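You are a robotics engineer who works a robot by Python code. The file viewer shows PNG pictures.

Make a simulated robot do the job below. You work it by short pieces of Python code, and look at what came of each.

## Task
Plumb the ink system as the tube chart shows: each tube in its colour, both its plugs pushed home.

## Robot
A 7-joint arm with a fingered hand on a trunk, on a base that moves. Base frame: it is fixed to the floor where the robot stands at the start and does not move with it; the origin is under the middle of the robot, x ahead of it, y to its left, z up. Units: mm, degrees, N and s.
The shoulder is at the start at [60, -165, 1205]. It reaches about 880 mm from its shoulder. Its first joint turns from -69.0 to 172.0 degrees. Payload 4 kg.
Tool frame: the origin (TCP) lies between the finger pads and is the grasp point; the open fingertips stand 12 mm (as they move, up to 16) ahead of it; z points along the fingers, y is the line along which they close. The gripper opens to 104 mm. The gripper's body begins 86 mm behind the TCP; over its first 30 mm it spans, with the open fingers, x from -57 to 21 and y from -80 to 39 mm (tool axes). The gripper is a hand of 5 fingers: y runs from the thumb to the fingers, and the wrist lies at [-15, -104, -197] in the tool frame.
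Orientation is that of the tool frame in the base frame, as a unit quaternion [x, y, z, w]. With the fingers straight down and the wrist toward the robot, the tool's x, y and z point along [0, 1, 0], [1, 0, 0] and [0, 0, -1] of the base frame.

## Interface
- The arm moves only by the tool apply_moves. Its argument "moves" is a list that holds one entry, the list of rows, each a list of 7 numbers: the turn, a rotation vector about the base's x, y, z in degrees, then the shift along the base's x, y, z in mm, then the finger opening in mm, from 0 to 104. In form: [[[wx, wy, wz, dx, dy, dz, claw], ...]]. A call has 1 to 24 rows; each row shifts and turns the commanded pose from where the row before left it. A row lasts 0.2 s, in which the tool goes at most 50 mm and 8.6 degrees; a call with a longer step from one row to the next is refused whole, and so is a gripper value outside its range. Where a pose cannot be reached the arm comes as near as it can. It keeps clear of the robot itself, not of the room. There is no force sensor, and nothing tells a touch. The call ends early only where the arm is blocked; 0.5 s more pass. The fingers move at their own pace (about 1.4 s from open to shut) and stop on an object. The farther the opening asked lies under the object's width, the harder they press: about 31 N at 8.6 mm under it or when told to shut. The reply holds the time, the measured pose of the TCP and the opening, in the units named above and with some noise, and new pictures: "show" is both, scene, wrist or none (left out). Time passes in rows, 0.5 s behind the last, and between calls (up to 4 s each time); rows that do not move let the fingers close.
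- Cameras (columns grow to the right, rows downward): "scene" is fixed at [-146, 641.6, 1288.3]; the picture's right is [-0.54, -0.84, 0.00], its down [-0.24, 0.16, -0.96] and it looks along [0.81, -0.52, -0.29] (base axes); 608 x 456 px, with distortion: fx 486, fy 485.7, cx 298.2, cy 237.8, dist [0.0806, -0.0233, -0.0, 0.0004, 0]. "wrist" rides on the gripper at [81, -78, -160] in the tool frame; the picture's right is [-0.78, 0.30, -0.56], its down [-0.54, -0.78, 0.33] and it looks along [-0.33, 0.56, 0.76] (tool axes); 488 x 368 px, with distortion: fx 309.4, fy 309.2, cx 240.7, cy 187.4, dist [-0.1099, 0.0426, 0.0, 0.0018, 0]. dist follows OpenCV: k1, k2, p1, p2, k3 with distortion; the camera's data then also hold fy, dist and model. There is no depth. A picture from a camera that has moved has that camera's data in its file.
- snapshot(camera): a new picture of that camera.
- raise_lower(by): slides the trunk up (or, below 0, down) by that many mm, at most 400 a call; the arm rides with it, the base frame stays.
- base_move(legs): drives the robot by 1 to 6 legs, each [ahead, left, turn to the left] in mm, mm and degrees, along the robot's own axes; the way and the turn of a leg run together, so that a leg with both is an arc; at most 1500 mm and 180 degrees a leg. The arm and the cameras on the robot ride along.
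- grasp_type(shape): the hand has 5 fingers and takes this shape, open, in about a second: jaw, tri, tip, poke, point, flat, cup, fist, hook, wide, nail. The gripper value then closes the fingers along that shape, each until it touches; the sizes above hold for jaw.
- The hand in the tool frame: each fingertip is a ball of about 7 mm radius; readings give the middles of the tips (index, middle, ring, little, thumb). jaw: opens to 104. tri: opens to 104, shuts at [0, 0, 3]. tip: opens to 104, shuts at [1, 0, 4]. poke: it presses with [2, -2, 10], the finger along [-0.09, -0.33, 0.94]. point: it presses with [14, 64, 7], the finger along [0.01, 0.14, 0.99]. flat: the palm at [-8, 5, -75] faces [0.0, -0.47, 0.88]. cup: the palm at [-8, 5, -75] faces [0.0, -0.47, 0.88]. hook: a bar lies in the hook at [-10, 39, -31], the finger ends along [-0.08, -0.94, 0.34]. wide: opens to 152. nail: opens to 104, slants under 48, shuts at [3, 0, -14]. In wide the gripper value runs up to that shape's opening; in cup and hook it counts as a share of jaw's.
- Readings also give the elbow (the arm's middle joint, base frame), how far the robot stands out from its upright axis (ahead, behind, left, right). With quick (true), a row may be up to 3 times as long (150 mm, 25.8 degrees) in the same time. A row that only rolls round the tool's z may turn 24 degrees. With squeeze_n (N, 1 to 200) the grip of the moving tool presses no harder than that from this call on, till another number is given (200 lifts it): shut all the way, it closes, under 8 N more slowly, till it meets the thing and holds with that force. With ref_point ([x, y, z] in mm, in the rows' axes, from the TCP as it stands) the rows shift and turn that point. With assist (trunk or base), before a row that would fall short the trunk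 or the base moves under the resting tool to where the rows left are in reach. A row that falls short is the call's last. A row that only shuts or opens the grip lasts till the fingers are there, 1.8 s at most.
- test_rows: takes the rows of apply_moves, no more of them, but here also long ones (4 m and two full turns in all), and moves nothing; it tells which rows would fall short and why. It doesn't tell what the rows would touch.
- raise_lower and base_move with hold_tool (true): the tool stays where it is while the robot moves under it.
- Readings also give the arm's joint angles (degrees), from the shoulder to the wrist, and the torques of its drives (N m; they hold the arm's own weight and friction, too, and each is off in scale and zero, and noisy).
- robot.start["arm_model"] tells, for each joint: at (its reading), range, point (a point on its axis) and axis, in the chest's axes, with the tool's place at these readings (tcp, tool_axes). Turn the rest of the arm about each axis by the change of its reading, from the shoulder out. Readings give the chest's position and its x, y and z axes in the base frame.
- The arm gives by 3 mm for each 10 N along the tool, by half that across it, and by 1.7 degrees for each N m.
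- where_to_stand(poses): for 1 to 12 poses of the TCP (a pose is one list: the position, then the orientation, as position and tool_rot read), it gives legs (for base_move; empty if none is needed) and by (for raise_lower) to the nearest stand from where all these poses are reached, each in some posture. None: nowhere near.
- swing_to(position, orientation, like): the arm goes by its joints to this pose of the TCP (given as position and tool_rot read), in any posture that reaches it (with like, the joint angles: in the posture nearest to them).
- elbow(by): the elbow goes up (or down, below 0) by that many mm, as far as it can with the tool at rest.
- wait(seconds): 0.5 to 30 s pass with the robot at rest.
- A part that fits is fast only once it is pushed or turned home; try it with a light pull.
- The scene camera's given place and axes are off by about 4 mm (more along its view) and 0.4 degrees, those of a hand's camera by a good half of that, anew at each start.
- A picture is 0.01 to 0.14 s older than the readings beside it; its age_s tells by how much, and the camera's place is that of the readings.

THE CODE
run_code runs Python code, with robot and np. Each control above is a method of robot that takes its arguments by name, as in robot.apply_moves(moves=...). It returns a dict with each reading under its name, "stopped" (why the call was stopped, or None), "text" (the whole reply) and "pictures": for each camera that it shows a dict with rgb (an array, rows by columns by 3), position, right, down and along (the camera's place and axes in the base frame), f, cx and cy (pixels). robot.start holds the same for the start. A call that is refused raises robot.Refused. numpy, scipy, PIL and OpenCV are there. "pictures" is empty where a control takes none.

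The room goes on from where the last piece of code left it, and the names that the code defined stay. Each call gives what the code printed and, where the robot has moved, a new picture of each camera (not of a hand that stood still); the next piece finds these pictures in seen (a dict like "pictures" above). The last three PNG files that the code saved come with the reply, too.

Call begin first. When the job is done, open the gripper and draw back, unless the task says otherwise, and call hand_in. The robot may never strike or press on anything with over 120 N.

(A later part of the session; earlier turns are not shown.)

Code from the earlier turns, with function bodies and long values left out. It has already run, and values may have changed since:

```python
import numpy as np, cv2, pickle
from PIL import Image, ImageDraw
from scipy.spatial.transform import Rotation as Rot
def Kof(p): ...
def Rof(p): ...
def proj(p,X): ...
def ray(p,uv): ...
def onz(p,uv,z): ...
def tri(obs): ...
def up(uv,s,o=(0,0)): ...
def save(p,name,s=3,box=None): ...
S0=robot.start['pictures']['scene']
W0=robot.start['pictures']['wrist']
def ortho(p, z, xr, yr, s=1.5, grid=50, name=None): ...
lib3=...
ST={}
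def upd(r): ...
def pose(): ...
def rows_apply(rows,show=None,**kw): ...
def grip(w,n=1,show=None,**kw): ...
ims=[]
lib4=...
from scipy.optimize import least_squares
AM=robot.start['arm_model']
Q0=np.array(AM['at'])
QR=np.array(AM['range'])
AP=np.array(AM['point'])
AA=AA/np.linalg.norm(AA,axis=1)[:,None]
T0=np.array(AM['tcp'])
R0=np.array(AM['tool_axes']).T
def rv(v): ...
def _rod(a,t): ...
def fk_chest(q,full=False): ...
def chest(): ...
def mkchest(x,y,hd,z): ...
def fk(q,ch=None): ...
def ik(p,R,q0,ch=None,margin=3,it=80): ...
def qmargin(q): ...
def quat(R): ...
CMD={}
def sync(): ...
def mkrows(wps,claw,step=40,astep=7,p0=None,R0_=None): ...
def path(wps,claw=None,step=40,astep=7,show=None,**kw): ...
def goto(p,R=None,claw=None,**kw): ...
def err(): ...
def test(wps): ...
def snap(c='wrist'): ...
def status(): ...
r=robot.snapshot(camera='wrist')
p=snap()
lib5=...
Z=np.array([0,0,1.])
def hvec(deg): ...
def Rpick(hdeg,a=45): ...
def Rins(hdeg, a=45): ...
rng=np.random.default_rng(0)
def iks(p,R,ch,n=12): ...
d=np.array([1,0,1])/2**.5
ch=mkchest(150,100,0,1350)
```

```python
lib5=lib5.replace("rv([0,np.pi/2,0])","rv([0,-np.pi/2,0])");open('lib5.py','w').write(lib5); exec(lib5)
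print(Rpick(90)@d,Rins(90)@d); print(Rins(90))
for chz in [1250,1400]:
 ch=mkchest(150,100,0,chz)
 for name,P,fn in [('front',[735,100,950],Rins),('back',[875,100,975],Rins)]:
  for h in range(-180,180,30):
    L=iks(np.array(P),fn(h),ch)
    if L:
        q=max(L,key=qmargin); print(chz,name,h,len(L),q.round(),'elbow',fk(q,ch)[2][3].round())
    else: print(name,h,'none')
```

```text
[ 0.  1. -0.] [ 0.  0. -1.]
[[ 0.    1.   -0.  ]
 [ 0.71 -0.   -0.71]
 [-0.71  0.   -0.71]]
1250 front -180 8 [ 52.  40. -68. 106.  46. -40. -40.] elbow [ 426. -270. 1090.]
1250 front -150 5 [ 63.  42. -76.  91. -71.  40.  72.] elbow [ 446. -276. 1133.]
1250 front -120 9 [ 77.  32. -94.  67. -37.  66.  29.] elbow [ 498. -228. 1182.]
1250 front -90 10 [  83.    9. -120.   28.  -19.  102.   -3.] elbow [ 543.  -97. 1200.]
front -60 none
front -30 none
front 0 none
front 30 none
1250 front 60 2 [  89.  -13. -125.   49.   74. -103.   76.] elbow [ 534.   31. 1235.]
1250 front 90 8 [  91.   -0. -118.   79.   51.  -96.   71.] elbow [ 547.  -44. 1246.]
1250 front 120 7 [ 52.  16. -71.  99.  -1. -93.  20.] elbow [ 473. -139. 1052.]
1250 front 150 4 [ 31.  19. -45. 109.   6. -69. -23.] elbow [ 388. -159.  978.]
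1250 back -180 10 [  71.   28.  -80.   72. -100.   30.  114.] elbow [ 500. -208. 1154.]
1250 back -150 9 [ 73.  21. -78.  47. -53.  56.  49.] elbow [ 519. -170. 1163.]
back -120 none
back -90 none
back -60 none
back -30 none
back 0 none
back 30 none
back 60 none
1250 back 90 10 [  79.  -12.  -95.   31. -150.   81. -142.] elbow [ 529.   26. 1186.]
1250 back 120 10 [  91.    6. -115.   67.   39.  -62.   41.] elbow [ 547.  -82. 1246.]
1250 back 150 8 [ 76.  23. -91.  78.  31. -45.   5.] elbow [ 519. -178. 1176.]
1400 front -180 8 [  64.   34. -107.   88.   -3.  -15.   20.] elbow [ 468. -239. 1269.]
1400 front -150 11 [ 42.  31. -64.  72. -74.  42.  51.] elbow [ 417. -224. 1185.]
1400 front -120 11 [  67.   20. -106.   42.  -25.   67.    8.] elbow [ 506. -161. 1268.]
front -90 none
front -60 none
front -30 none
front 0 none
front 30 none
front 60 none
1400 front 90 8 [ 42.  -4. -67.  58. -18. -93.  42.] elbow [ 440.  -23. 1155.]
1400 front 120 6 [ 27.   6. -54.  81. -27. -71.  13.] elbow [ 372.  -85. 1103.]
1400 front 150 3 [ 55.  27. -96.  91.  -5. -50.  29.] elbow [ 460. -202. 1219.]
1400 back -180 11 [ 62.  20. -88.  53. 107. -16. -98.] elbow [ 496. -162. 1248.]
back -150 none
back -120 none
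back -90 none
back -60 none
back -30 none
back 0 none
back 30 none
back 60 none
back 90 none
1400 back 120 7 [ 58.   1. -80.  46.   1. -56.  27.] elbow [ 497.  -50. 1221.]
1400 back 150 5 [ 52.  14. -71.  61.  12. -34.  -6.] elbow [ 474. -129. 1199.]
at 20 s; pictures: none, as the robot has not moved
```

```python
r=upd(robot.raise_lower(by=150)); sync(); status()
r=upd(robot.base_move(legs=[[140,130,0]])); sync(); status(); print(r['stopped'], r['stands out'])
CAMP=np.array([81,-78,-160.])
W=snap(); CR=Rof(W)@W['tR']; print(CR, W['tR'].T@(W['position']-W['tp']))
```

```text
pos [369.8, 95.3, 1362.4] err [0. 0. 0.] [0. 0. 0.] q [118.0, 12.9, -73.9, 116.9, -91.7, 106.4, -77.5] open 10.5 base [-1.6, 0.3, -0.1] chest [3.8, -1.1, 1355.3]
pos [508.1, 223.7, 1364.1] err [0. 0. 0.] [0. 0. 0.] q [118.1, 12.9, -73.9, 116.9, -91.6, 106.4, -77.5] open 10.5 base [137.0, 129.0, 0.3] chest [142.2, 127.7, 1353.2]
None [434.0, 240.0, 240.0, 292.0]
[[-0.77  0.3  -0.56]
 [-0.54 -0.78  0.33]
 [-0.34  0.56  0.76]] [  81.77  -79.22 -157.75]
at 25 s; pictures: scene, wrist
```

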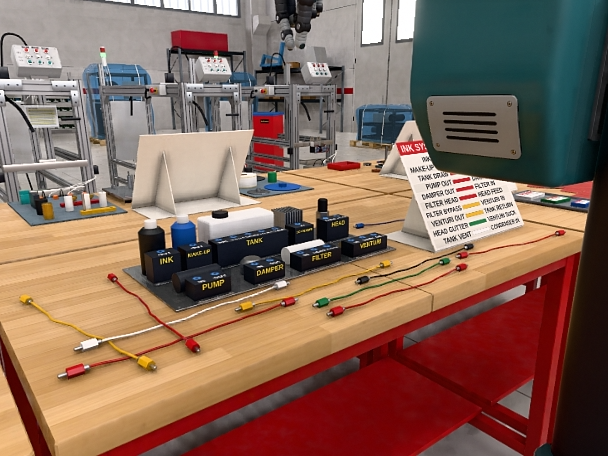

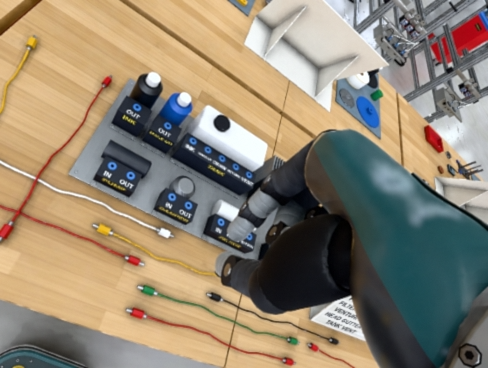

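```python
lib6=r'''
def Rcam(along,right):
    a=np.array(along,float);a/=np.linalg.norm(a);r=np.array(right,float);r-=a*(a@r);r/=np.linalg.norm(r)
    return np.array([r,np.cross(a,r),a]).T@CR
def campose(c,along=(0,0,-1),right=(0,-1,0)):
    R=Rcam(along,right);return np.array(c,float)-R@CAMP,R
def simpath(wps,q0=None,ch=None,p0=None,R_=None):
    q=np.array(ST['joint angles'] if q0 is None else q0,float);p=CMD['p'].copy() if p0 is None else np.array(p0,float);R=CMD['R'].copy() if R_ is None else R_
    mm=99;okall=True
    for r in mkrows(wps,0,40,7,p,R):
        p=p+np.array(r[3:6]);R=rv(np.radians(r[:3]))@R
        q,ok=ik(p,R,q,ch);okall&=ok;mm=min(mm,qmargin(q))
    return okall,q.round(),round(mm)
'''
open('lib6.py','w').write(lib6); exec(lib6)
wps=[campose([700,230,1400]),campose([760,280,1270]),campose([760,180,1270]),campose([760,60,1270]),campose([760,-60,1270]),campose([760,-130,1290])]
print(simpath(wps)); print(test(wps))
```

```text
(True, array([  76.,   58.,  -78.,   79.,  -86.,   72., -126.]), 12)
every row is in reach
fingertips at the last pose, as now bent (base frame): [[732.0, -126.0, 1088.0], [731.0, -158.0, 1132.0], [723.0, -174.0, 1135.0], [719.0, -186.0, 1137.0], [713.0, -120.0, 1102.0]]
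at 25 s; pictures: scene, wrist
```

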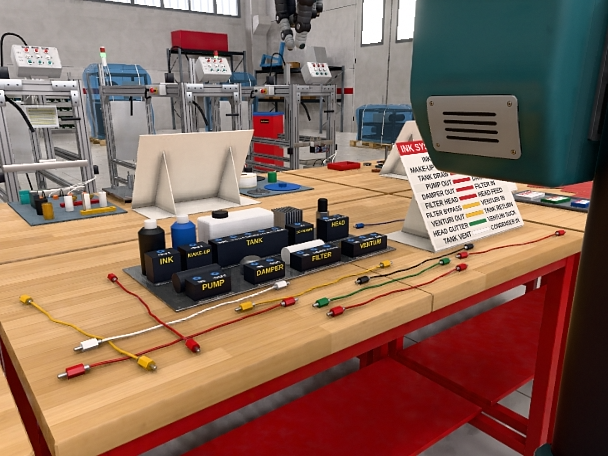

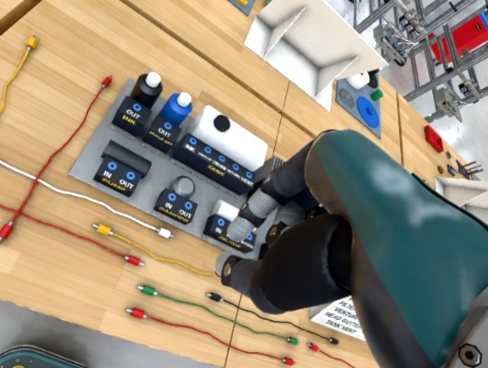

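```python
print('chart top-left',tri([(S0,up((1185,424),3)),(W0,up((1301,429),3))]))
SV=[]
for w in wps[:5]:
    goto(*w); r=upd(robot.wait(seconds=0.5)); SV.append(snap()); status()
save(SV[1],'a.png',3);save(SV[3],'b.png',3);save(SV[4],'c.png',3)
```

```text
chart top-left (array([ 812.02, -274.28, 1160.16]), [1.31, 1.68])
pos [661.7, 234.0, 1205.5] err [-2.31  0.44 -2.31] [-0.19 -0.03  0.15] q [94.5, 23.1, -85.9, 94.9, -92.2, 77.2, -72.6] open 10.5 base [137.0, 129.1, 0.3] chest [142.8, 126.5, 1353.4]
pos [722.3, 287.1, 1074.4] err [-1.71  3.54 -3.41] [-0.14 -0.09  0.02] q [81.8, 10.4, -92.0, 73.0, -100.8, 65.2, -81.1] open 10.5 base [137.0, 129.1, 0.3] chest [143.1, 126.3, 1362.8]
pos [727.1, 184.2, 1077.9] err [3.09 0.64 0.09] [-0.14 -0.09  0.02] q [82.1, 25.1, -90.6, 82.2, -98.6, 65.8, -87.3] open 10.5 base [137.0, 129.1, 0.3] chest [143.8, 126.9, 1355.0]
pos [725.2, 65.7, 1079.6] err [1.19 2.14 1.79] [-0.14 -0.09  0.02] q [81.1, 40.6, -88.7, 87.6, -94.9, 65.8, -98.5] open 10.5 base [137.0, 129.1, 0.3] chest [143.1, 124.8, 1354.9]
pos [724.2, -56.0, 1077.7] err [ 0.19  0.44 -0.11] [-0.14 -0.09  0.02] q [81.3, 52.9, -88.6, 84.9, -87.7, 65.8, -114.9] open 10.5 base [137.0, 129.1, 0.3] chest [142.8, 123.1, 1351.0]
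at 34 s; pictures: scene, wrist, a.png, b.png, c.png
```

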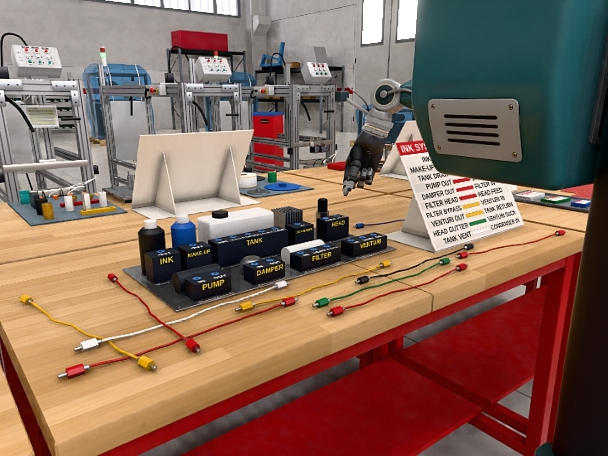

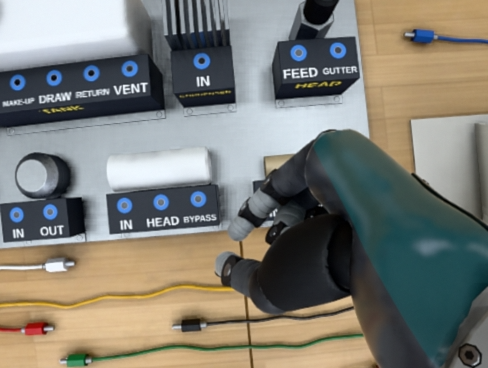

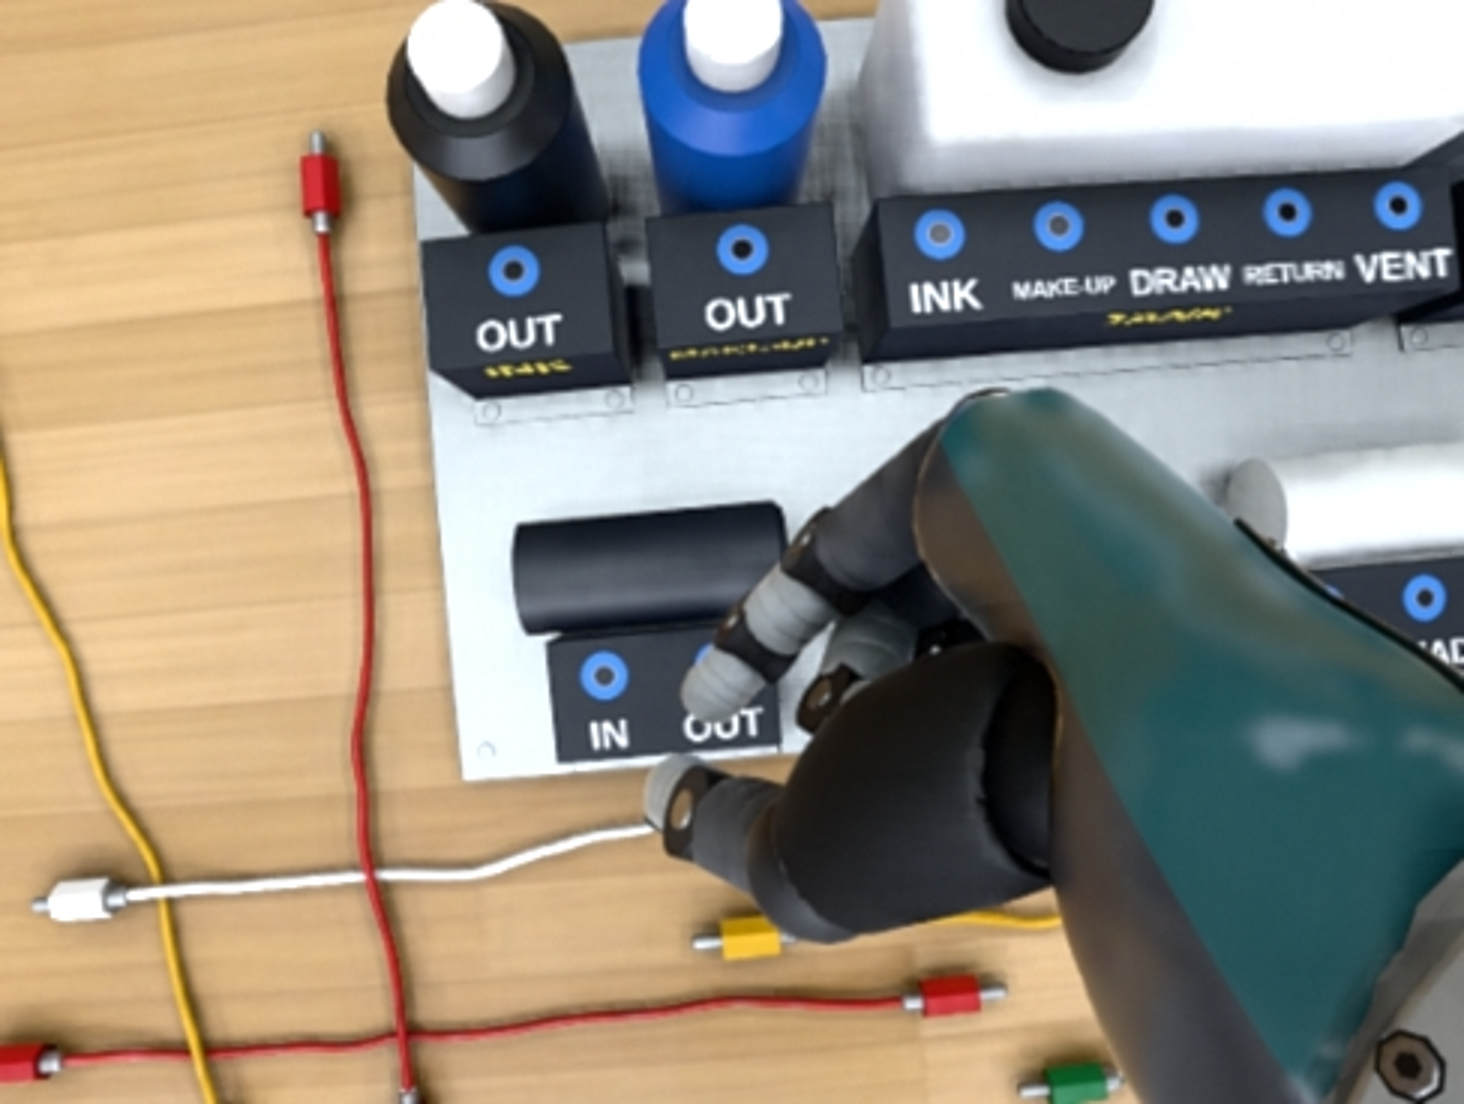

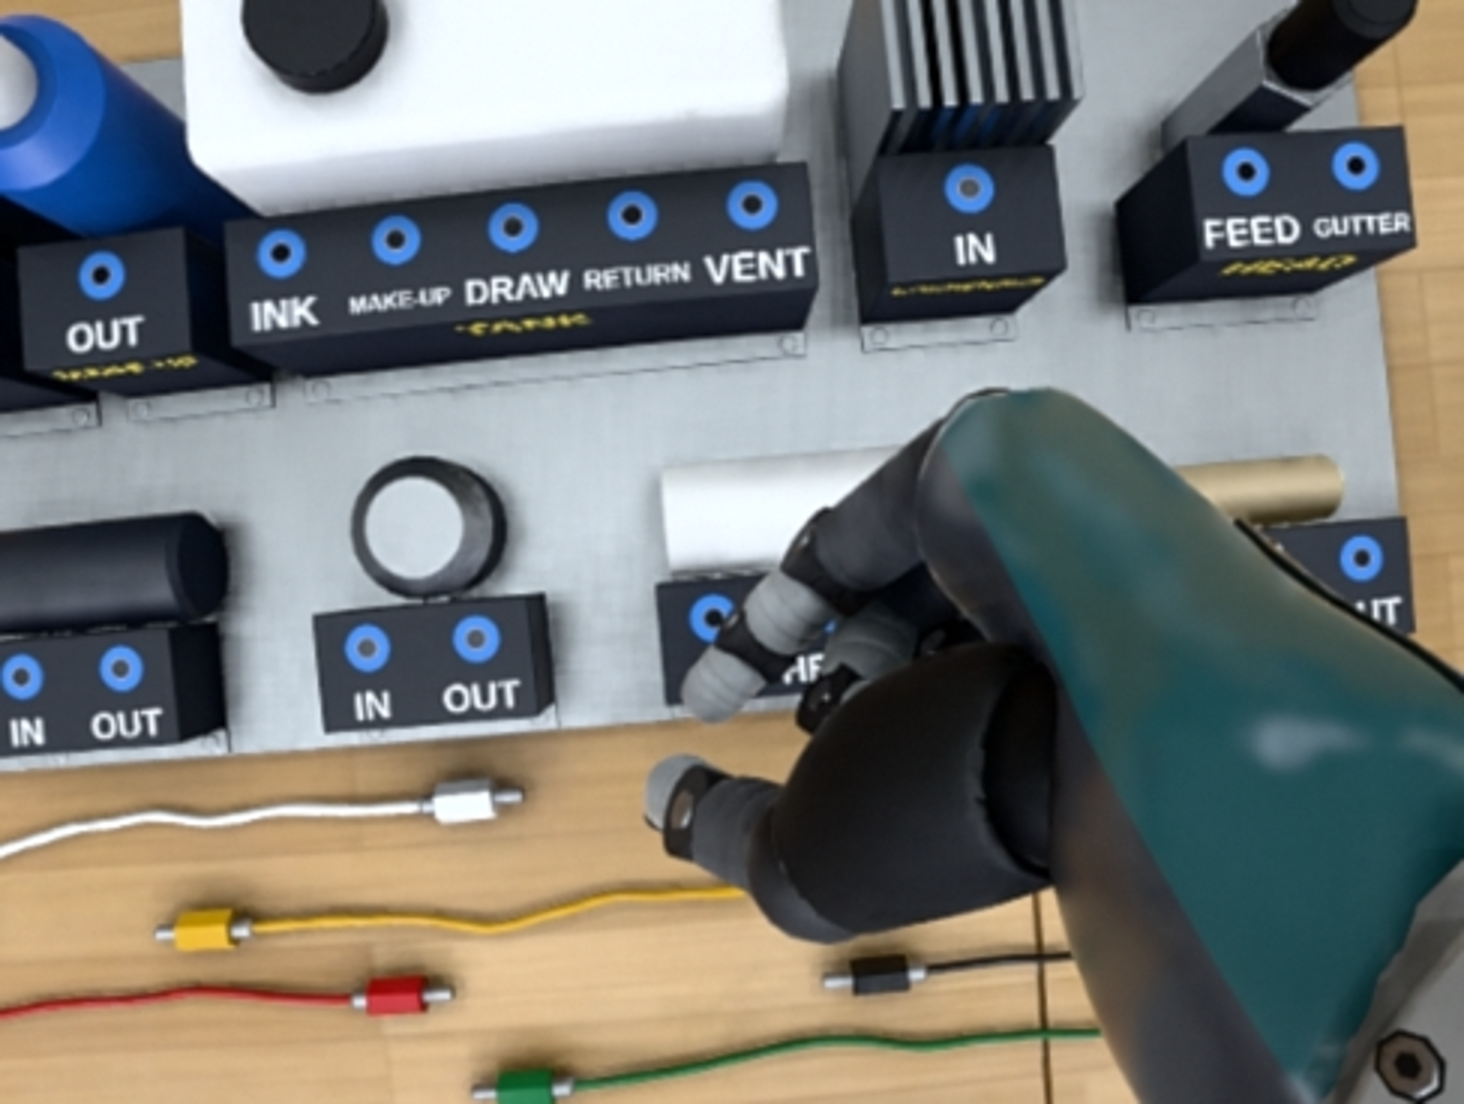

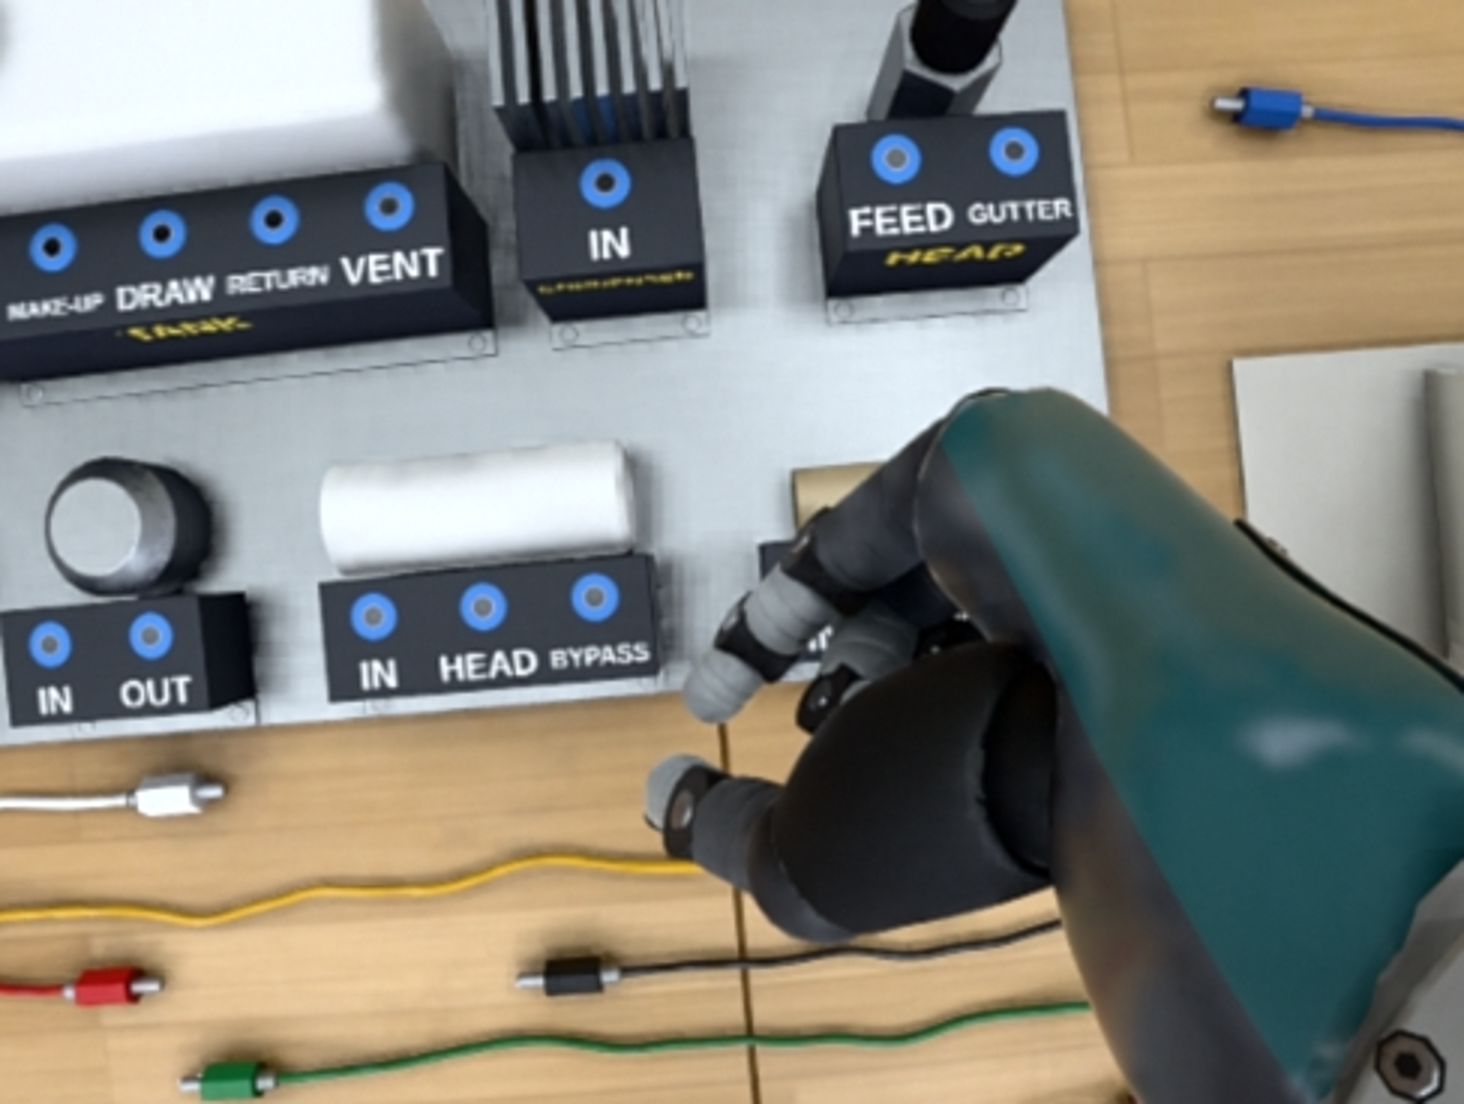

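```python
wps=[campose([670,-60,1260]),campose([660,60,1260]),campose([660,220,1260]),
     campose([700,250,1260],(0.25,0,-1),(0.7,-0.7,0)),campose([700,100,1260],(0.25,-0.1,-1),(0.7,-0.7,0)),
     campose([680,100,1260],(0.3,0,-1),(-0.6,-0.8,0)),campose([680,250,1260],(0.3,-0.1,-1),(-0.6,-0.8,0)),
     campose([600,200,1200],(0.8,-0.1,-1),(0,-1,0)),campose([600,20,1200],(0.8,-0.1,-1),(0,-1,0))]
print(simpath(wps)); print(test(wps)); print([w[0].round() for w in wps])
```

```text
(False, array([  27.,   51.,  -45.,  116., -158.,   54.,  -92.]), 3)
would fall short: row 9 (row 9: joint 5 at its end (1 is at the shoulder); short by 145.0 mm and 0.0 degrees; another posture of the arm reaches the last pose; with assist the robot looks for a place from which the rows are in reach)
fingertips at the last pose, as now bent (base frame): [[703.0, 8.0, 1025.0], [674.0, -20.0, 1061.0], [666.0, -36.0, 1059.0], [660.0, -48.0, 1059.0], [681.0, 15.0, 1024.0]]
[array([ 634.,  -56., 1068.]), array([ 624.,   64., 1068.]), array([ 624.,  224., 1068.]), array([ 719.,  227., 1067.]), array([ 719.,   59., 1070.]), array([ 709.,  124., 1068.]), array([ 709.,  255., 1067.]), array([ 692.,  189., 1028.]), array([ 692.,    9., 1028.])]
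at 34 s; pictures: scene, wrist
```

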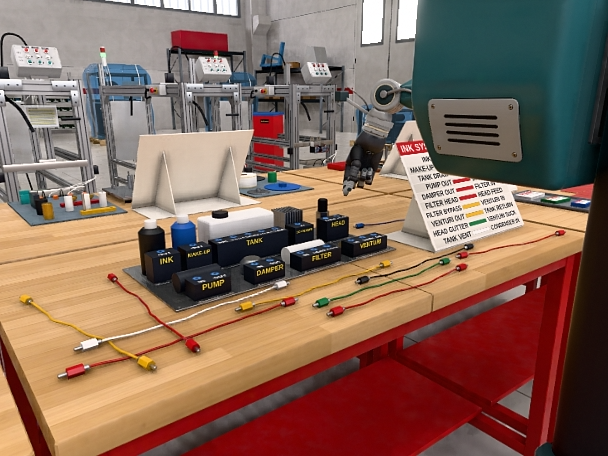

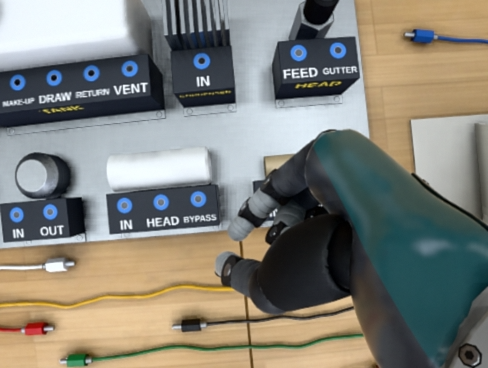

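```python
for w in wps[:7]:
    goto(*w); r=upd(robot.wait(seconds=0.5)); SV.append(snap()); status()
    print('   cam-cmd', SV[-1]['position']-(CMD['p']+CMD['R']@CAMP))
save(SV[5],'a.png',3);save(SV[7],'b.png',3);save(SV[10],'c.png',3)
```

```text
pos [636.4, -57.1, 1067.2] err [ 2.39 -0.66 -0.61] [-0.14 -0.09  0.02] q [78.6, 65.1, -89.3, 105.7, -93.3, 63.1, -105.4] open 10.5 base [137.0, 129.1, 0.3] chest [142.3, 123.1, 1352.3]
   cam-cmd [-0.6  0.7 -1.4]
pos [624.1, 62.6, 1068.2] err [ 0.09 -0.96  0.39] [-0.25  0.06  0.19] q [80.1, 51.6, -91.1, 111.2, -101.9, 64.8, -84.3] open 10.5 base [137.0, 129.1, 0.3] chest [143.2, 124.0, 1350.0]
   cam-cmd [-1.5 -0.8  0.6]
pos [623.7, 224.7, 1066.4] err [-0.31  1.14 -1.41] [-0.25  0.06  0.19] q [79.8, 26.5, -91.7, 103.1, -109.1, 68.5, -66.1] open 10.5 base [137.0, 129.1, 0.3] chest [142.3, 126.2, 1352.6]
   cam-cmd [-2.3  2.9 -4.8]
pos [719.5, 226.9, 1066.5] err [ 0.35 -0.59 -0.18] [-0.06  0.11 -0.06] q [81.6, 16.4, -90.1, 74.3, -96.4, 63.1, -133.6] open 10.5 base [137.0, 129.1, 0.3] chest [143.0, 125.3, 1352.3]
   cam-cmd [-0.2 -0.2 -1.7]
pos [718.7, 56.7, 1067.4] err [-0.01 -1.94 -2.38] [-0.    0.06  0.24] q [82.4, 36.6, -90.0, 84.0, -94.4, 67.1, -144.6] open 10.5 base [137.0, 129.1, 0.3] chest [142.5, 125.1, 1352.6]
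   cam-cmd [ 0.4 -1.4 -4.6]
pos [709.8, 123.9, 1067.5] err [ 0.58  0.01 -0.61] [-0.21  0.33 -0.13] q [72.2, 38.2, -87.0, 110.8, -139.1, 72.7, -31.6] open 10.5 base [137.0, 129.1, 0.3] chest [142.2, 124.8, 1347.3]
   cam-cmd [ 0.2  1.4 -2. ]
pos [709.2, 256.4, 1066.8] err [-0.24  1.15  0.06] [ 0.23 -0.09 -0.26] q [73.4, 14.0, -89.1, 97.1, -141.7, 84.5, -25.4] open 10.5 base [137.0, 129.1, 0.3] chest [143.6, 126.3, 1355.1]
   cam-cmd [-1.2  0.2  0.5]
at 50 s; pictures: scene, wrist, a.png, b.png, c.png
```

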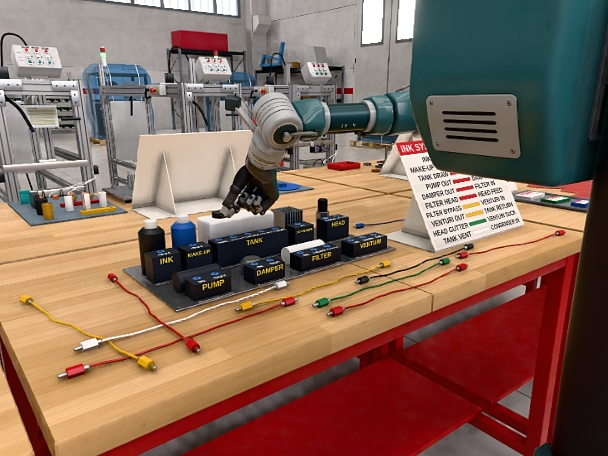

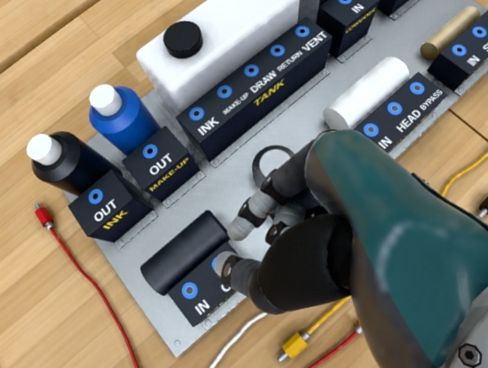

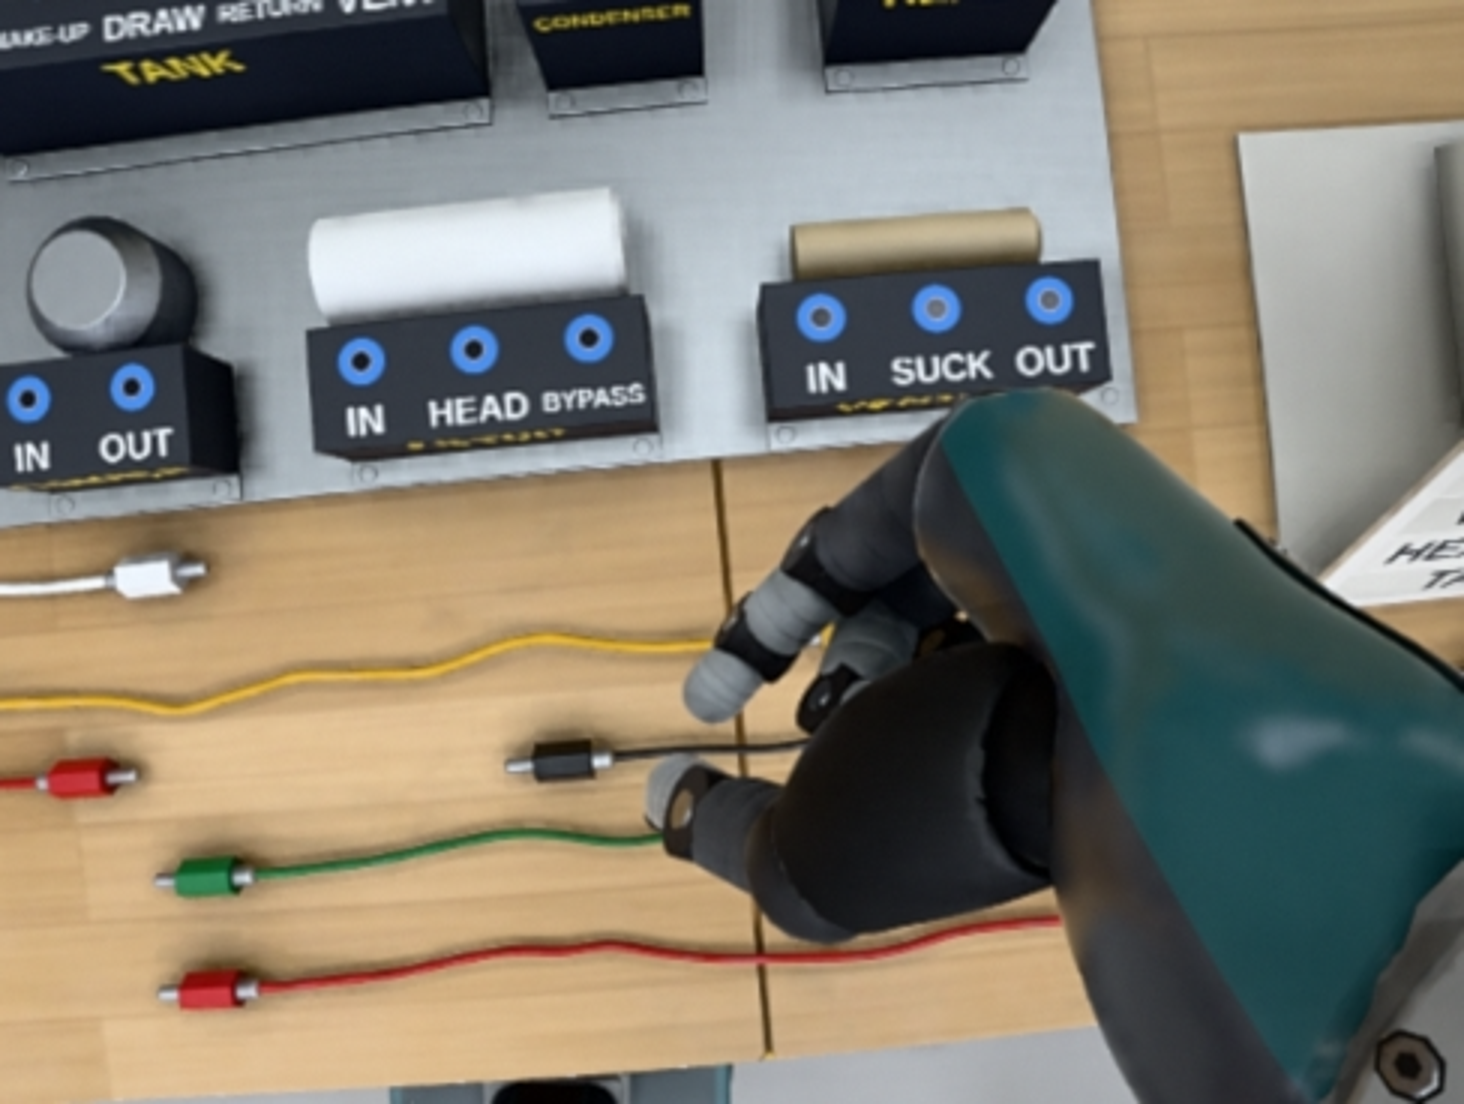

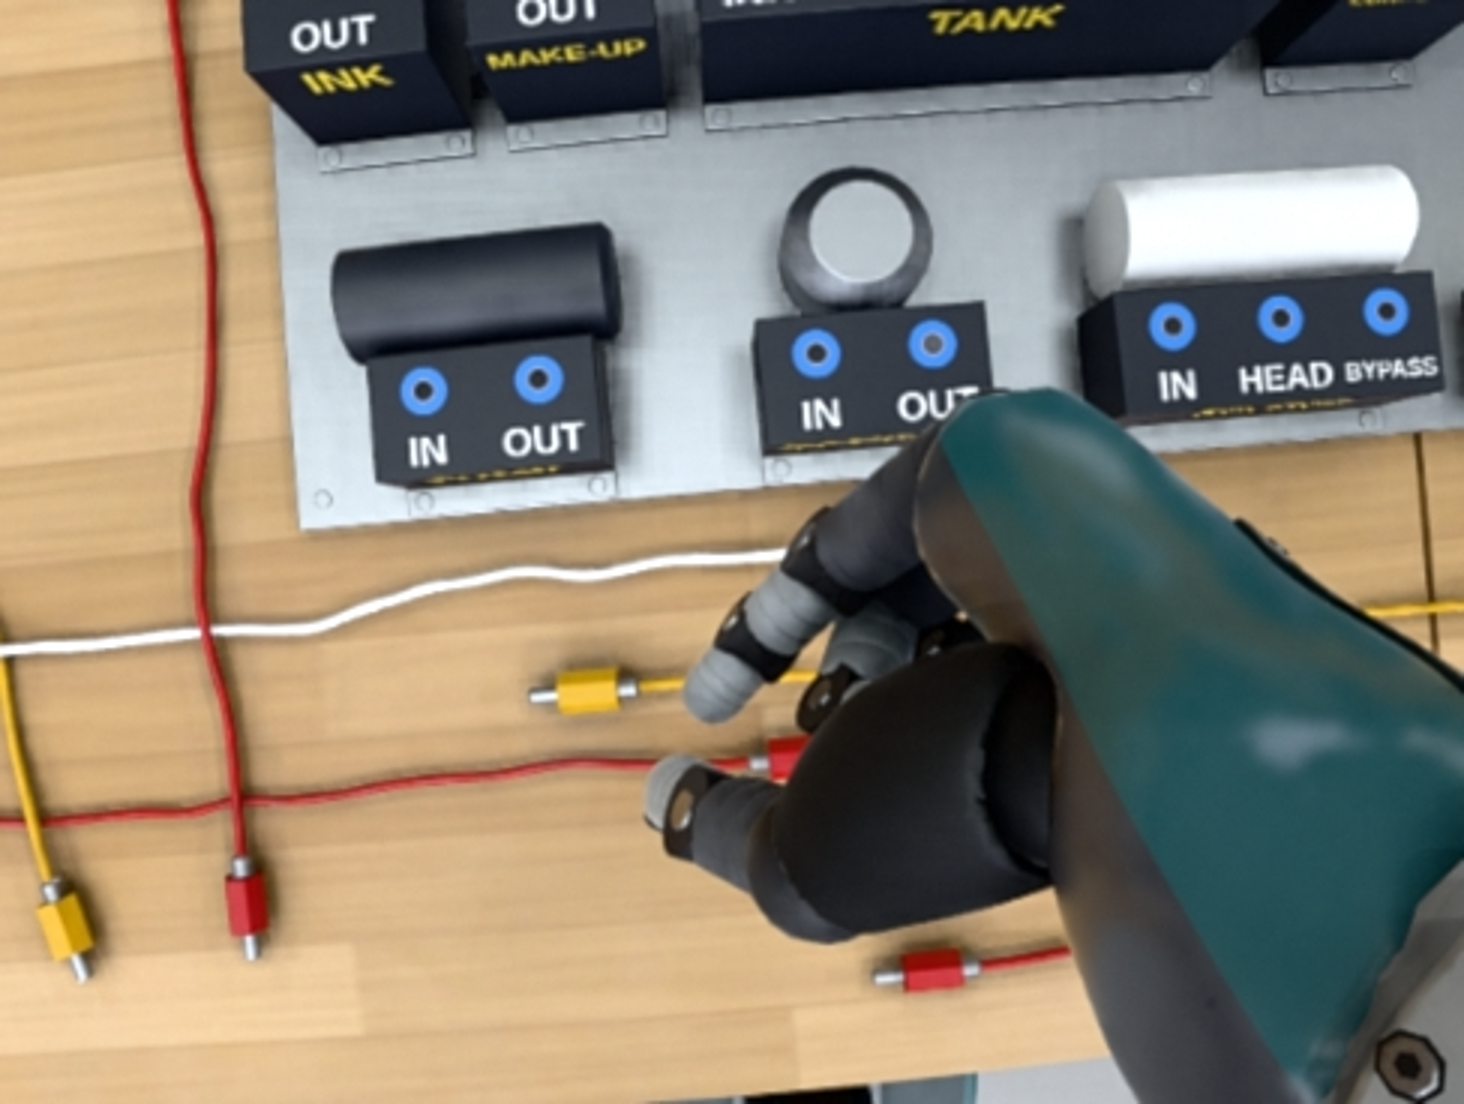

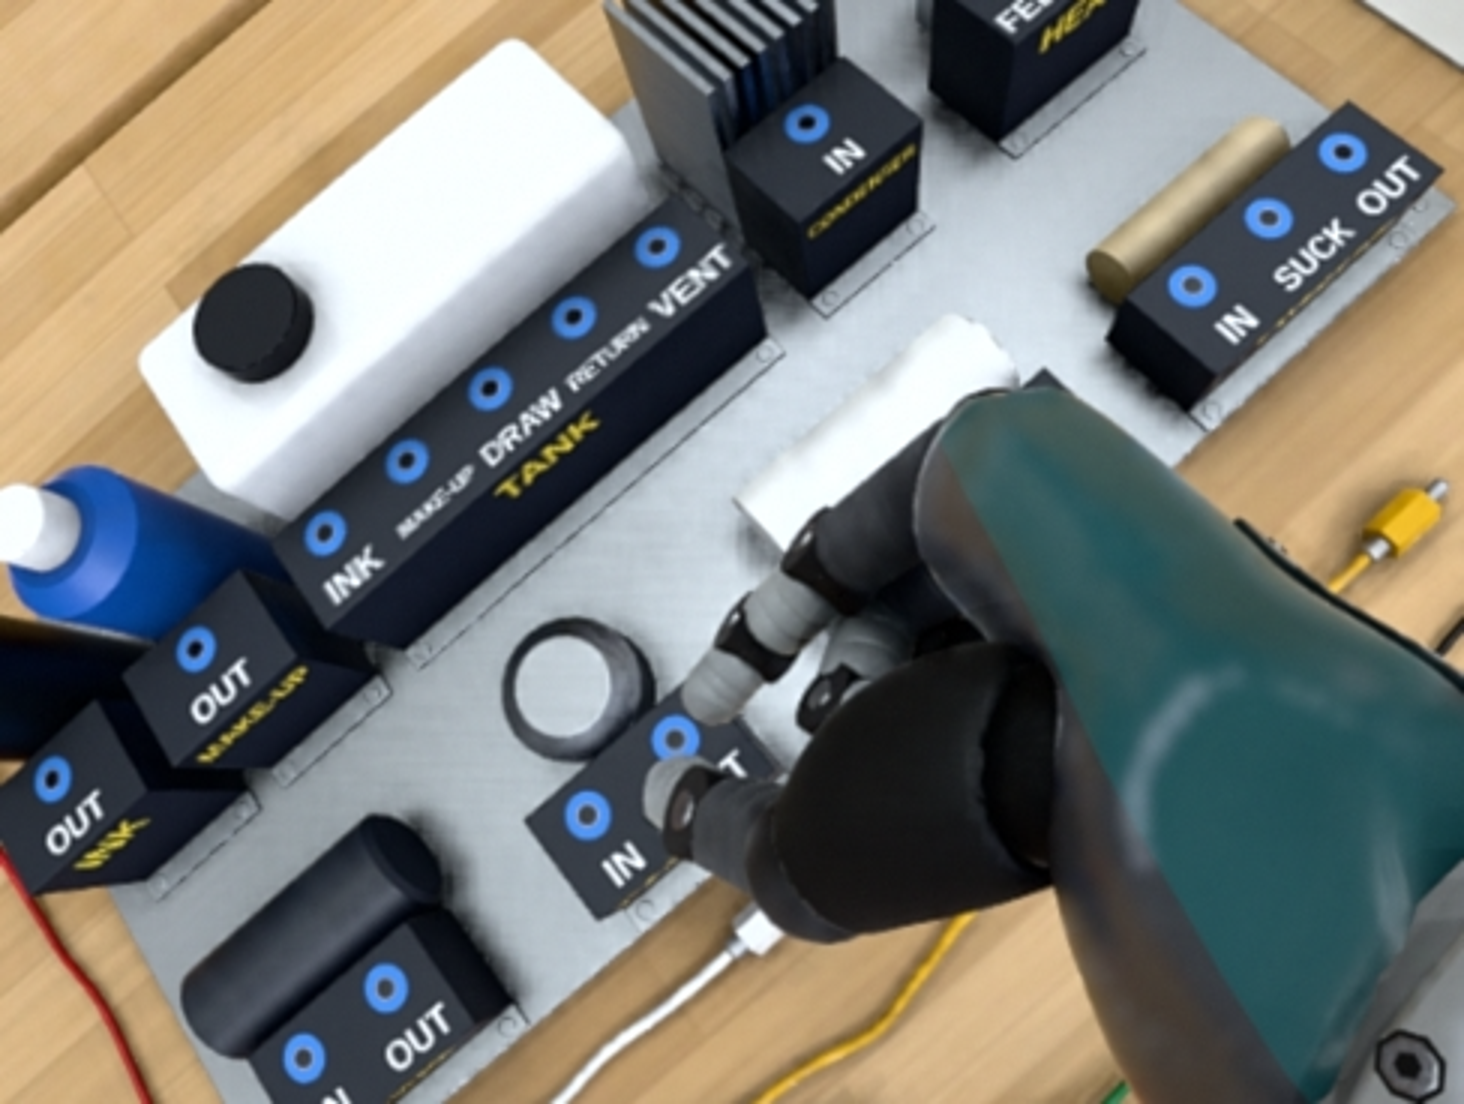

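```python
lib7=r'''
from scipy import ndimage as ndi
def ringmask(rgb):
    a=rgb.astype(float);return a[...,2]-a[...,0]
def find_ring(p,uv,rad):
    # sub-pixel centre of a blue ring near uv
    B=ringmask(p['rgb']);H,Wd=B.shape
    u0,v0=int(round(uv[0])),int(round(uv[1]));n=int(rad*1.6+5)
    if u0-n<0 or v0-n<0 or u0+n>=Wd or v0+n>=H:
        n=min(u0,v0,Wd-1-u0,H-1-v0)
        if n<rad+2: return None
    sub=B[v0-n:v0+n+1,u0-n:u0+n+1];s=4
    sub=cv2.resize(sub,None,fx=s,fy=s,interpolation=cv2.INTER_CUBIC)
    if sub.max()<90: return None
    m=sub>(sub.max()*0.5+5)
    lab,k=ndi.label(m)
    best=None
    for i in range(1,k+1):
        mm=lab==i
        if mm[0].any() or mm[-1].any() or mm[:,0].any() or mm[:,-1].any(): continue
        f=ndi.binary_fill_holes(mm)
        if best is None or f.sum()>best.sum(): best=f
    if best is None or best.sum()<(rad*s)**2*0.5: return None
    cs,_=cv2.findContours(best.astype('u1'),cv2.RETR_EXTERNAL,cv2.CHAIN_APPROX_NONE);c=max(cs,key=len)
    if len(c)<10: return None
    (cx,cy),(a,b),ang=cv2.fitEllipse(c)
    fill=best.sum()/(np.pi*(a+1)*(b+1)/4)
    pts=c[:,0,:]-[cx,cy];t=np.radians(ang);q=pts@np.array([[np.cos(t),-np.sin(t)],[np.sin(t),np.cos(t)]])
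    res=(np.hypot(q[:,0]/(a/2),q[:,1]/(b/2))-1).std()*min(a,b)/2/s
    if res>0.25: return None
    return np.array([(cx+.5)/s-.5+u0-n,(cy+.5)/s-.5+v0-n]),max(a,b)/s+.25,min(a,b)/s+.25
'''
open('lib7.py','w').write(lib7); exec(lib7)
init={'ink_out':(1,514,270,958),'mu_out':(1,742,248,958),'t_ink':(3,281,253,958),'t_mu':(3,396,240,958),'t_draw':(3,513,227,958),'t_ret':(3,632,215,958),'t_vent':(3,752,204,958),'cond':(3,968,188,958),'h_feed':(4,896,158,970),'h_gut':(4,1014,151,970),
'p_in':(7,423,390,936),'p_out':(7,538,379,936),'d_in':(7,816,353,936),'d_out':(7,932,343,936),'f_in':(5,360,361,936),'f_head':(5,474,349,936),'f_byp':(5,589,338,936),'v_in':(5,820,317,936),'v_suck':(5,936,308,936),'v_out':(5,1049,300,936)}
PORT={k:onz(SV[i],up((u,v),3),z) for k,(i,u,v,z) in init.items()}
names=list(PORT)
def collect(views):
    obs=[]
    for i,p in enumerate(views):
        for k in names:
            uv=proj(p,PORT[k])[0];dist=np.linalg.norm(PORT[k]-p['position'])
            if (PORT[k]-p['position'])@p['along']<0.6*dist: continue
            f=find_ring(p,uv,8.5*309/dist)
            if f is not None and np.linalg.norm(f[0]-uv)<9: obs.append((i,k,f[0],f[1]*((PORT[k]-p['position'])@p['along'])/309.4))
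    return obs
for it in range(2):
    obs=collect(SV)
    for k in names:
        o=[(SV[i],uv) for i,kk,uv,_ in obs if kk==k]
        if len(o)>=2:
            X,e=tri(o); PORT[k]=X
            if it: print(k,X,e)
        else: print(k,'few')
print(np.median([o[3] for o in obs]))
```

```text
ink_out [852.97 352.08 966.47] [1.15, 0.39, 1.33, 0.61, 0.83, 0.52]
mu_out [859.11 277.01 967.56] [1.25, 0.39, 0.97, 0.62, 0.65, 1.01, 0.42]
t_ink [864.82 212.4  967.89] [1.11, 0.31, 0.94, 0.59, 0.44, 1.14, 0.47]
t_mu [868.6  172.5  967.04] [1.05, 0.54, 0.92, 0.68, 1.19, 0.78, 0.79, 0.65]
t_draw [872.19 132.61 967.03] [1.04, 0.53, 0.93, 0.74, 1.16, 0.84, 0.79, 0.69]
t_ret [875.76  92.73 967.05] [1.02, 0.59, 0.94, 0.67, 1.23, 0.94, 0.76, 0.75]
t_vent [879.48  52.61 966.89] [1.06, 0.55, 1.02, 0.85, 1.1, 0.71, 0.8]
cond [886.14 -20.3  966.12] [1.03, 0.74, 0.55, 0.98, 1.09]
h_feed [ 895.27 -117.21  965.36] [0.96, 0.31, 1.07]
h_gut [ 897.94 -157.08  965.69] [0.43, 0.44]
p_in [717.47 324.87 942.49] [1.19, 0.66, 1.03, 0.96, 0.72, 1.1, 1.34, 0.45]
p_out [720.9  285.02 943.05] [1.23, 0.65, 0.36, 0.59, 0.93, 0.78, 0.64, 1.58]
d_in [729.52 190.77 941.67] [1.09, 0.65, 0.63, 0.76, 0.52, 0.77, 0.69, 1.34]
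d_out [732.89 151.04 941.34] [0.42, 0.71, 0.44, 0.64, 0.46, 0.8]
f_in [740.5   65.75 942.37] [0.72, 0.51, 0.38, 1.31, 0.46, 0.97, 0.93]
f_head [744.16  25.64 942.22] [0.87, 0.49, 0.61, 0.32, 1.53, 0.97]
f_byp [747.88 -14.13 942.  ] [1.02, 0.71, 0.61, 0.27, 1.56, 1.2]
v_in [754.99 -93.72 943.52] [1.04, 0.78, 0.28, 1.03, 0.44]
v_suck [ 758.56 -133.49  943.72] [1.09, 0.81, 0.29, 1.12, 0.47]
v_out [ 761.51 -172.58  944.64] [0.73, 0.47, 0.33, 1.04]
16.45777472605127
at 50 s; pictures: none, as the robot has not moved
```

```python
allw=[campose([700,230,1400]),campose([760,280,1270]),campose([760,180,1270]),campose([760,60,1270]),campose([760,-60,1270])]+wps[:7]
for p,w in zip(SV,allw): p['cp'],p['cR']=w
def camwith(p,pos,R):
    q=dict(p);q['position']=np.array(pos);q['right'],q['down'],q['along']=R;return q
nV=len(SV)
def unpack(x):
    P=x[:60].reshape(20,3);C=x[60:60+6*nV].reshape(nV,6);he=x[60+6*nV:]
    return P,C,he
def cams(C,he):
    out=[]
    for p,c in zip(SV,C):
        R=rv(np.radians(he[3:6]))@Rof(p); pos=p['position']+Rof(p).T@he[:3]
        out.append(camwith(p,pos+c[:3],R@rv(np.radians(c[3:])).T))
    return out
def res(x):
    P,C,he=unpack(x);cs=cams(C,he);r=[]
    for i in range(nV):
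        o=[(names.index(k),uv) for ii,k,uv,_ in obs if ii==i]
        if o: r.append(((proj(cs[i],P[[a for a,b in o]])-np.array([b for a,b in o]))/0.1).ravel())
    r.append((C[:,:3]/1.2).ravel());r.append((C[:,3:]/0.15).ravel());r.append(he[:3]/2.5);r.append(he[3:]/0.3)
    return np.concatenate(r)
x0=np.r_[np.array([PORT[k] for k in names]).ravel(),np.zeros(6*nV+6)]
sol=least_squares(res,x0,loss='soft_l1')
P,C,he=unpack(sol.x);print('rms px',np.sqrt(np.mean(res(sol.x)[:2*len(obs)]**2))*0.1,'he',he)
for k,x in zip(names,P): print(k,x)
print(np.linalg.norm(np.diff(P,axis=0),axis=1))
cs=cams(C,he)
for p,c,cc in zip(SV,C,cs):
    print(c,'| cam in reading frame',p['tR'].T@(cc['position']-p['tp']),'| in cmd frame',p['cR'].T@(cc['position']-p['cp']),Rot.from_matrix(Rof(cc)@p['cR']@CR.T).as_rotvec(degrees=True),Rot.from_matrix(Rof(cc)@p['tR']@CR.T).as_rotvec(degrees=True))
```

```text
rms px 0.02151025795230677 he [-0.24 -0.5  -0.22  0.2  -0.06 -0.09]
ink_out [852.19 351.76 966.85]
mu_out [858.81 276.99 966.72]
t_ink [864.44 212.16 966.75]
t_mu [867.92 172.26 966.69]
t_draw [871.44 132.37 966.69]
t_ret [874.96  92.49 966.71]
t_vent [878.56  52.55 966.68]
cond [884.97 -20.23 966.65]
h_feed [ 893.65 -116.87  966.72]
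h_gut [ 897.13 -156.8   966.81]
p_in [716.99 324.98 942.41]
p_out [720.53 284.98 942.47]
d_in [728.9  190.24 942.48]
d_out [732.43 150.29 942.42]
f_in [739.88  65.51 942.47]
f_head [743.42  25.56 942.48]
f_byp [746.93 -14.28 942.49]
v_in [753.97 -94.09 942.45]
v_suck [ 757.53 -134.06  942.46]
v_out [ 761.07 -173.98  942.31]
[ 75.06  65.07  40.06  40.05  40.03  40.1   73.07  97.03  40.08 514.93  40.15  95.11  40.1   85.11  40.1   40.    80.12  40.13  40.07]
[-0.74 -0.29 -0.3  -0.01  0.04  0.04] | cam in reading frame [  80.97  -79.03 -159.66] | in cmd frame [  79.83  -79.98 -156.47] [ 0.19 -0.17 -0.06] [ 0.22  0.02 -0.21]
[ 0.11  0.3   0.06  0.05  0.08 -0.06] | cam in reading frame [  80.67  -78.45 -159.2 ] | in cmd frame [  81.59  -79.32 -153.75] [ 0.16 -0.21 -0.07] [ 0.25 -0.07 -0.09]
[ 0.32 -0.25 -0.38 -0.04 -0.07 -0.02] | cam in reading frame [  81.07  -77.65 -158.51] | in cmd frame [  83.48  -75.88 -158.94] [ 0.18 -0.18 -0.04] [ 0.26 -0.04 -0.06]
[ 0.2  -0.44 -0.38  0.01 -0.02 -0.  ] | cam in reading frame [  80.63  -78.37 -158.44] | in cmd frame [  83.76  -79.47 -158.68] [ 0.12 -0.21 -0.04] [ 0.21 -0.08 -0.06]
[-0.1   0.48  0.93 -0.03 -0.07  0.08] | cam in reading frame [  80.95  -78.05 -158.68] | in cmd frame [  81.59  -78.37 -158.1 ] [ 0.11 -0.22 -0.03] [ 0.2  -0.08 -0.05]
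[ 0.14 -0.31  0.04  0.03 -0.01 -0.04] | cam in reading frame [  80.34  -79.52 -158.41] | in cmd frame [  81.14  -77.52 -158.8 ] [ 0.12 -0.21 -0.05] [ 0.2  -0.08 -0.07]
[-0.12  0.35 -0.64 -0.07  0.02  0.01] | cam in reading frame [  80.02  -78.94 -159.5 ] | in cmd frame [  80.3   -78.91 -159.88] [ 0.18 -0.13 -0.13] [ 0.12  0.12 -0.32]
[ 0.38 -0.41  1.38 -0.01 -0.05  0.01] | cam in reading frame [  80.21  -78.23 -157.86] | in cmd frame [  81.29  -78.13 -155.57] [ 0.21 -0.14 -0.13] [ 0.15  0.11 -0.32]
[ 0.23  0.72  0.08  0.05  0.01 -0.01] | cam in reading frame [  82.11  -77.61 -158.47] | in cmd frame [  81.54  -77.03 -158.69] [ 0.3   0.07 -0.18] [ 0.18  0.04 -0.14]
[-0.79 -0.26  0.41 -0.05  0.03  0.  ] | cam in reading frame [  81.61  -77.36 -158.35] | in cmd frame [  79.22  -77.01 -156.4 ] [0.32 0.09 0.06] [ 0.33  0.02 -0.18]
[ 0.34  0.14 -0.21  0.1   0.05 -0.05] | cam in reading frame [  79.89  -78.25 -158.68] | in cmd frame [  81.16  -77.66 -157.48] [ 0.31 -0.26 -0.39] [ 0.18  0.12 -0.32]
[-0.17  0.05 -0.47 -0.    0.01  0.04] | cam in reading frame [  80.84  -78.1  -160.61] | in cmd frame [  80.59  -78.8  -160.47] [ 0.36  0.13 -0.41] [ 0.32 -0.02 -0.09]
at 50 s; pictures: none, as the robot has not moved
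```

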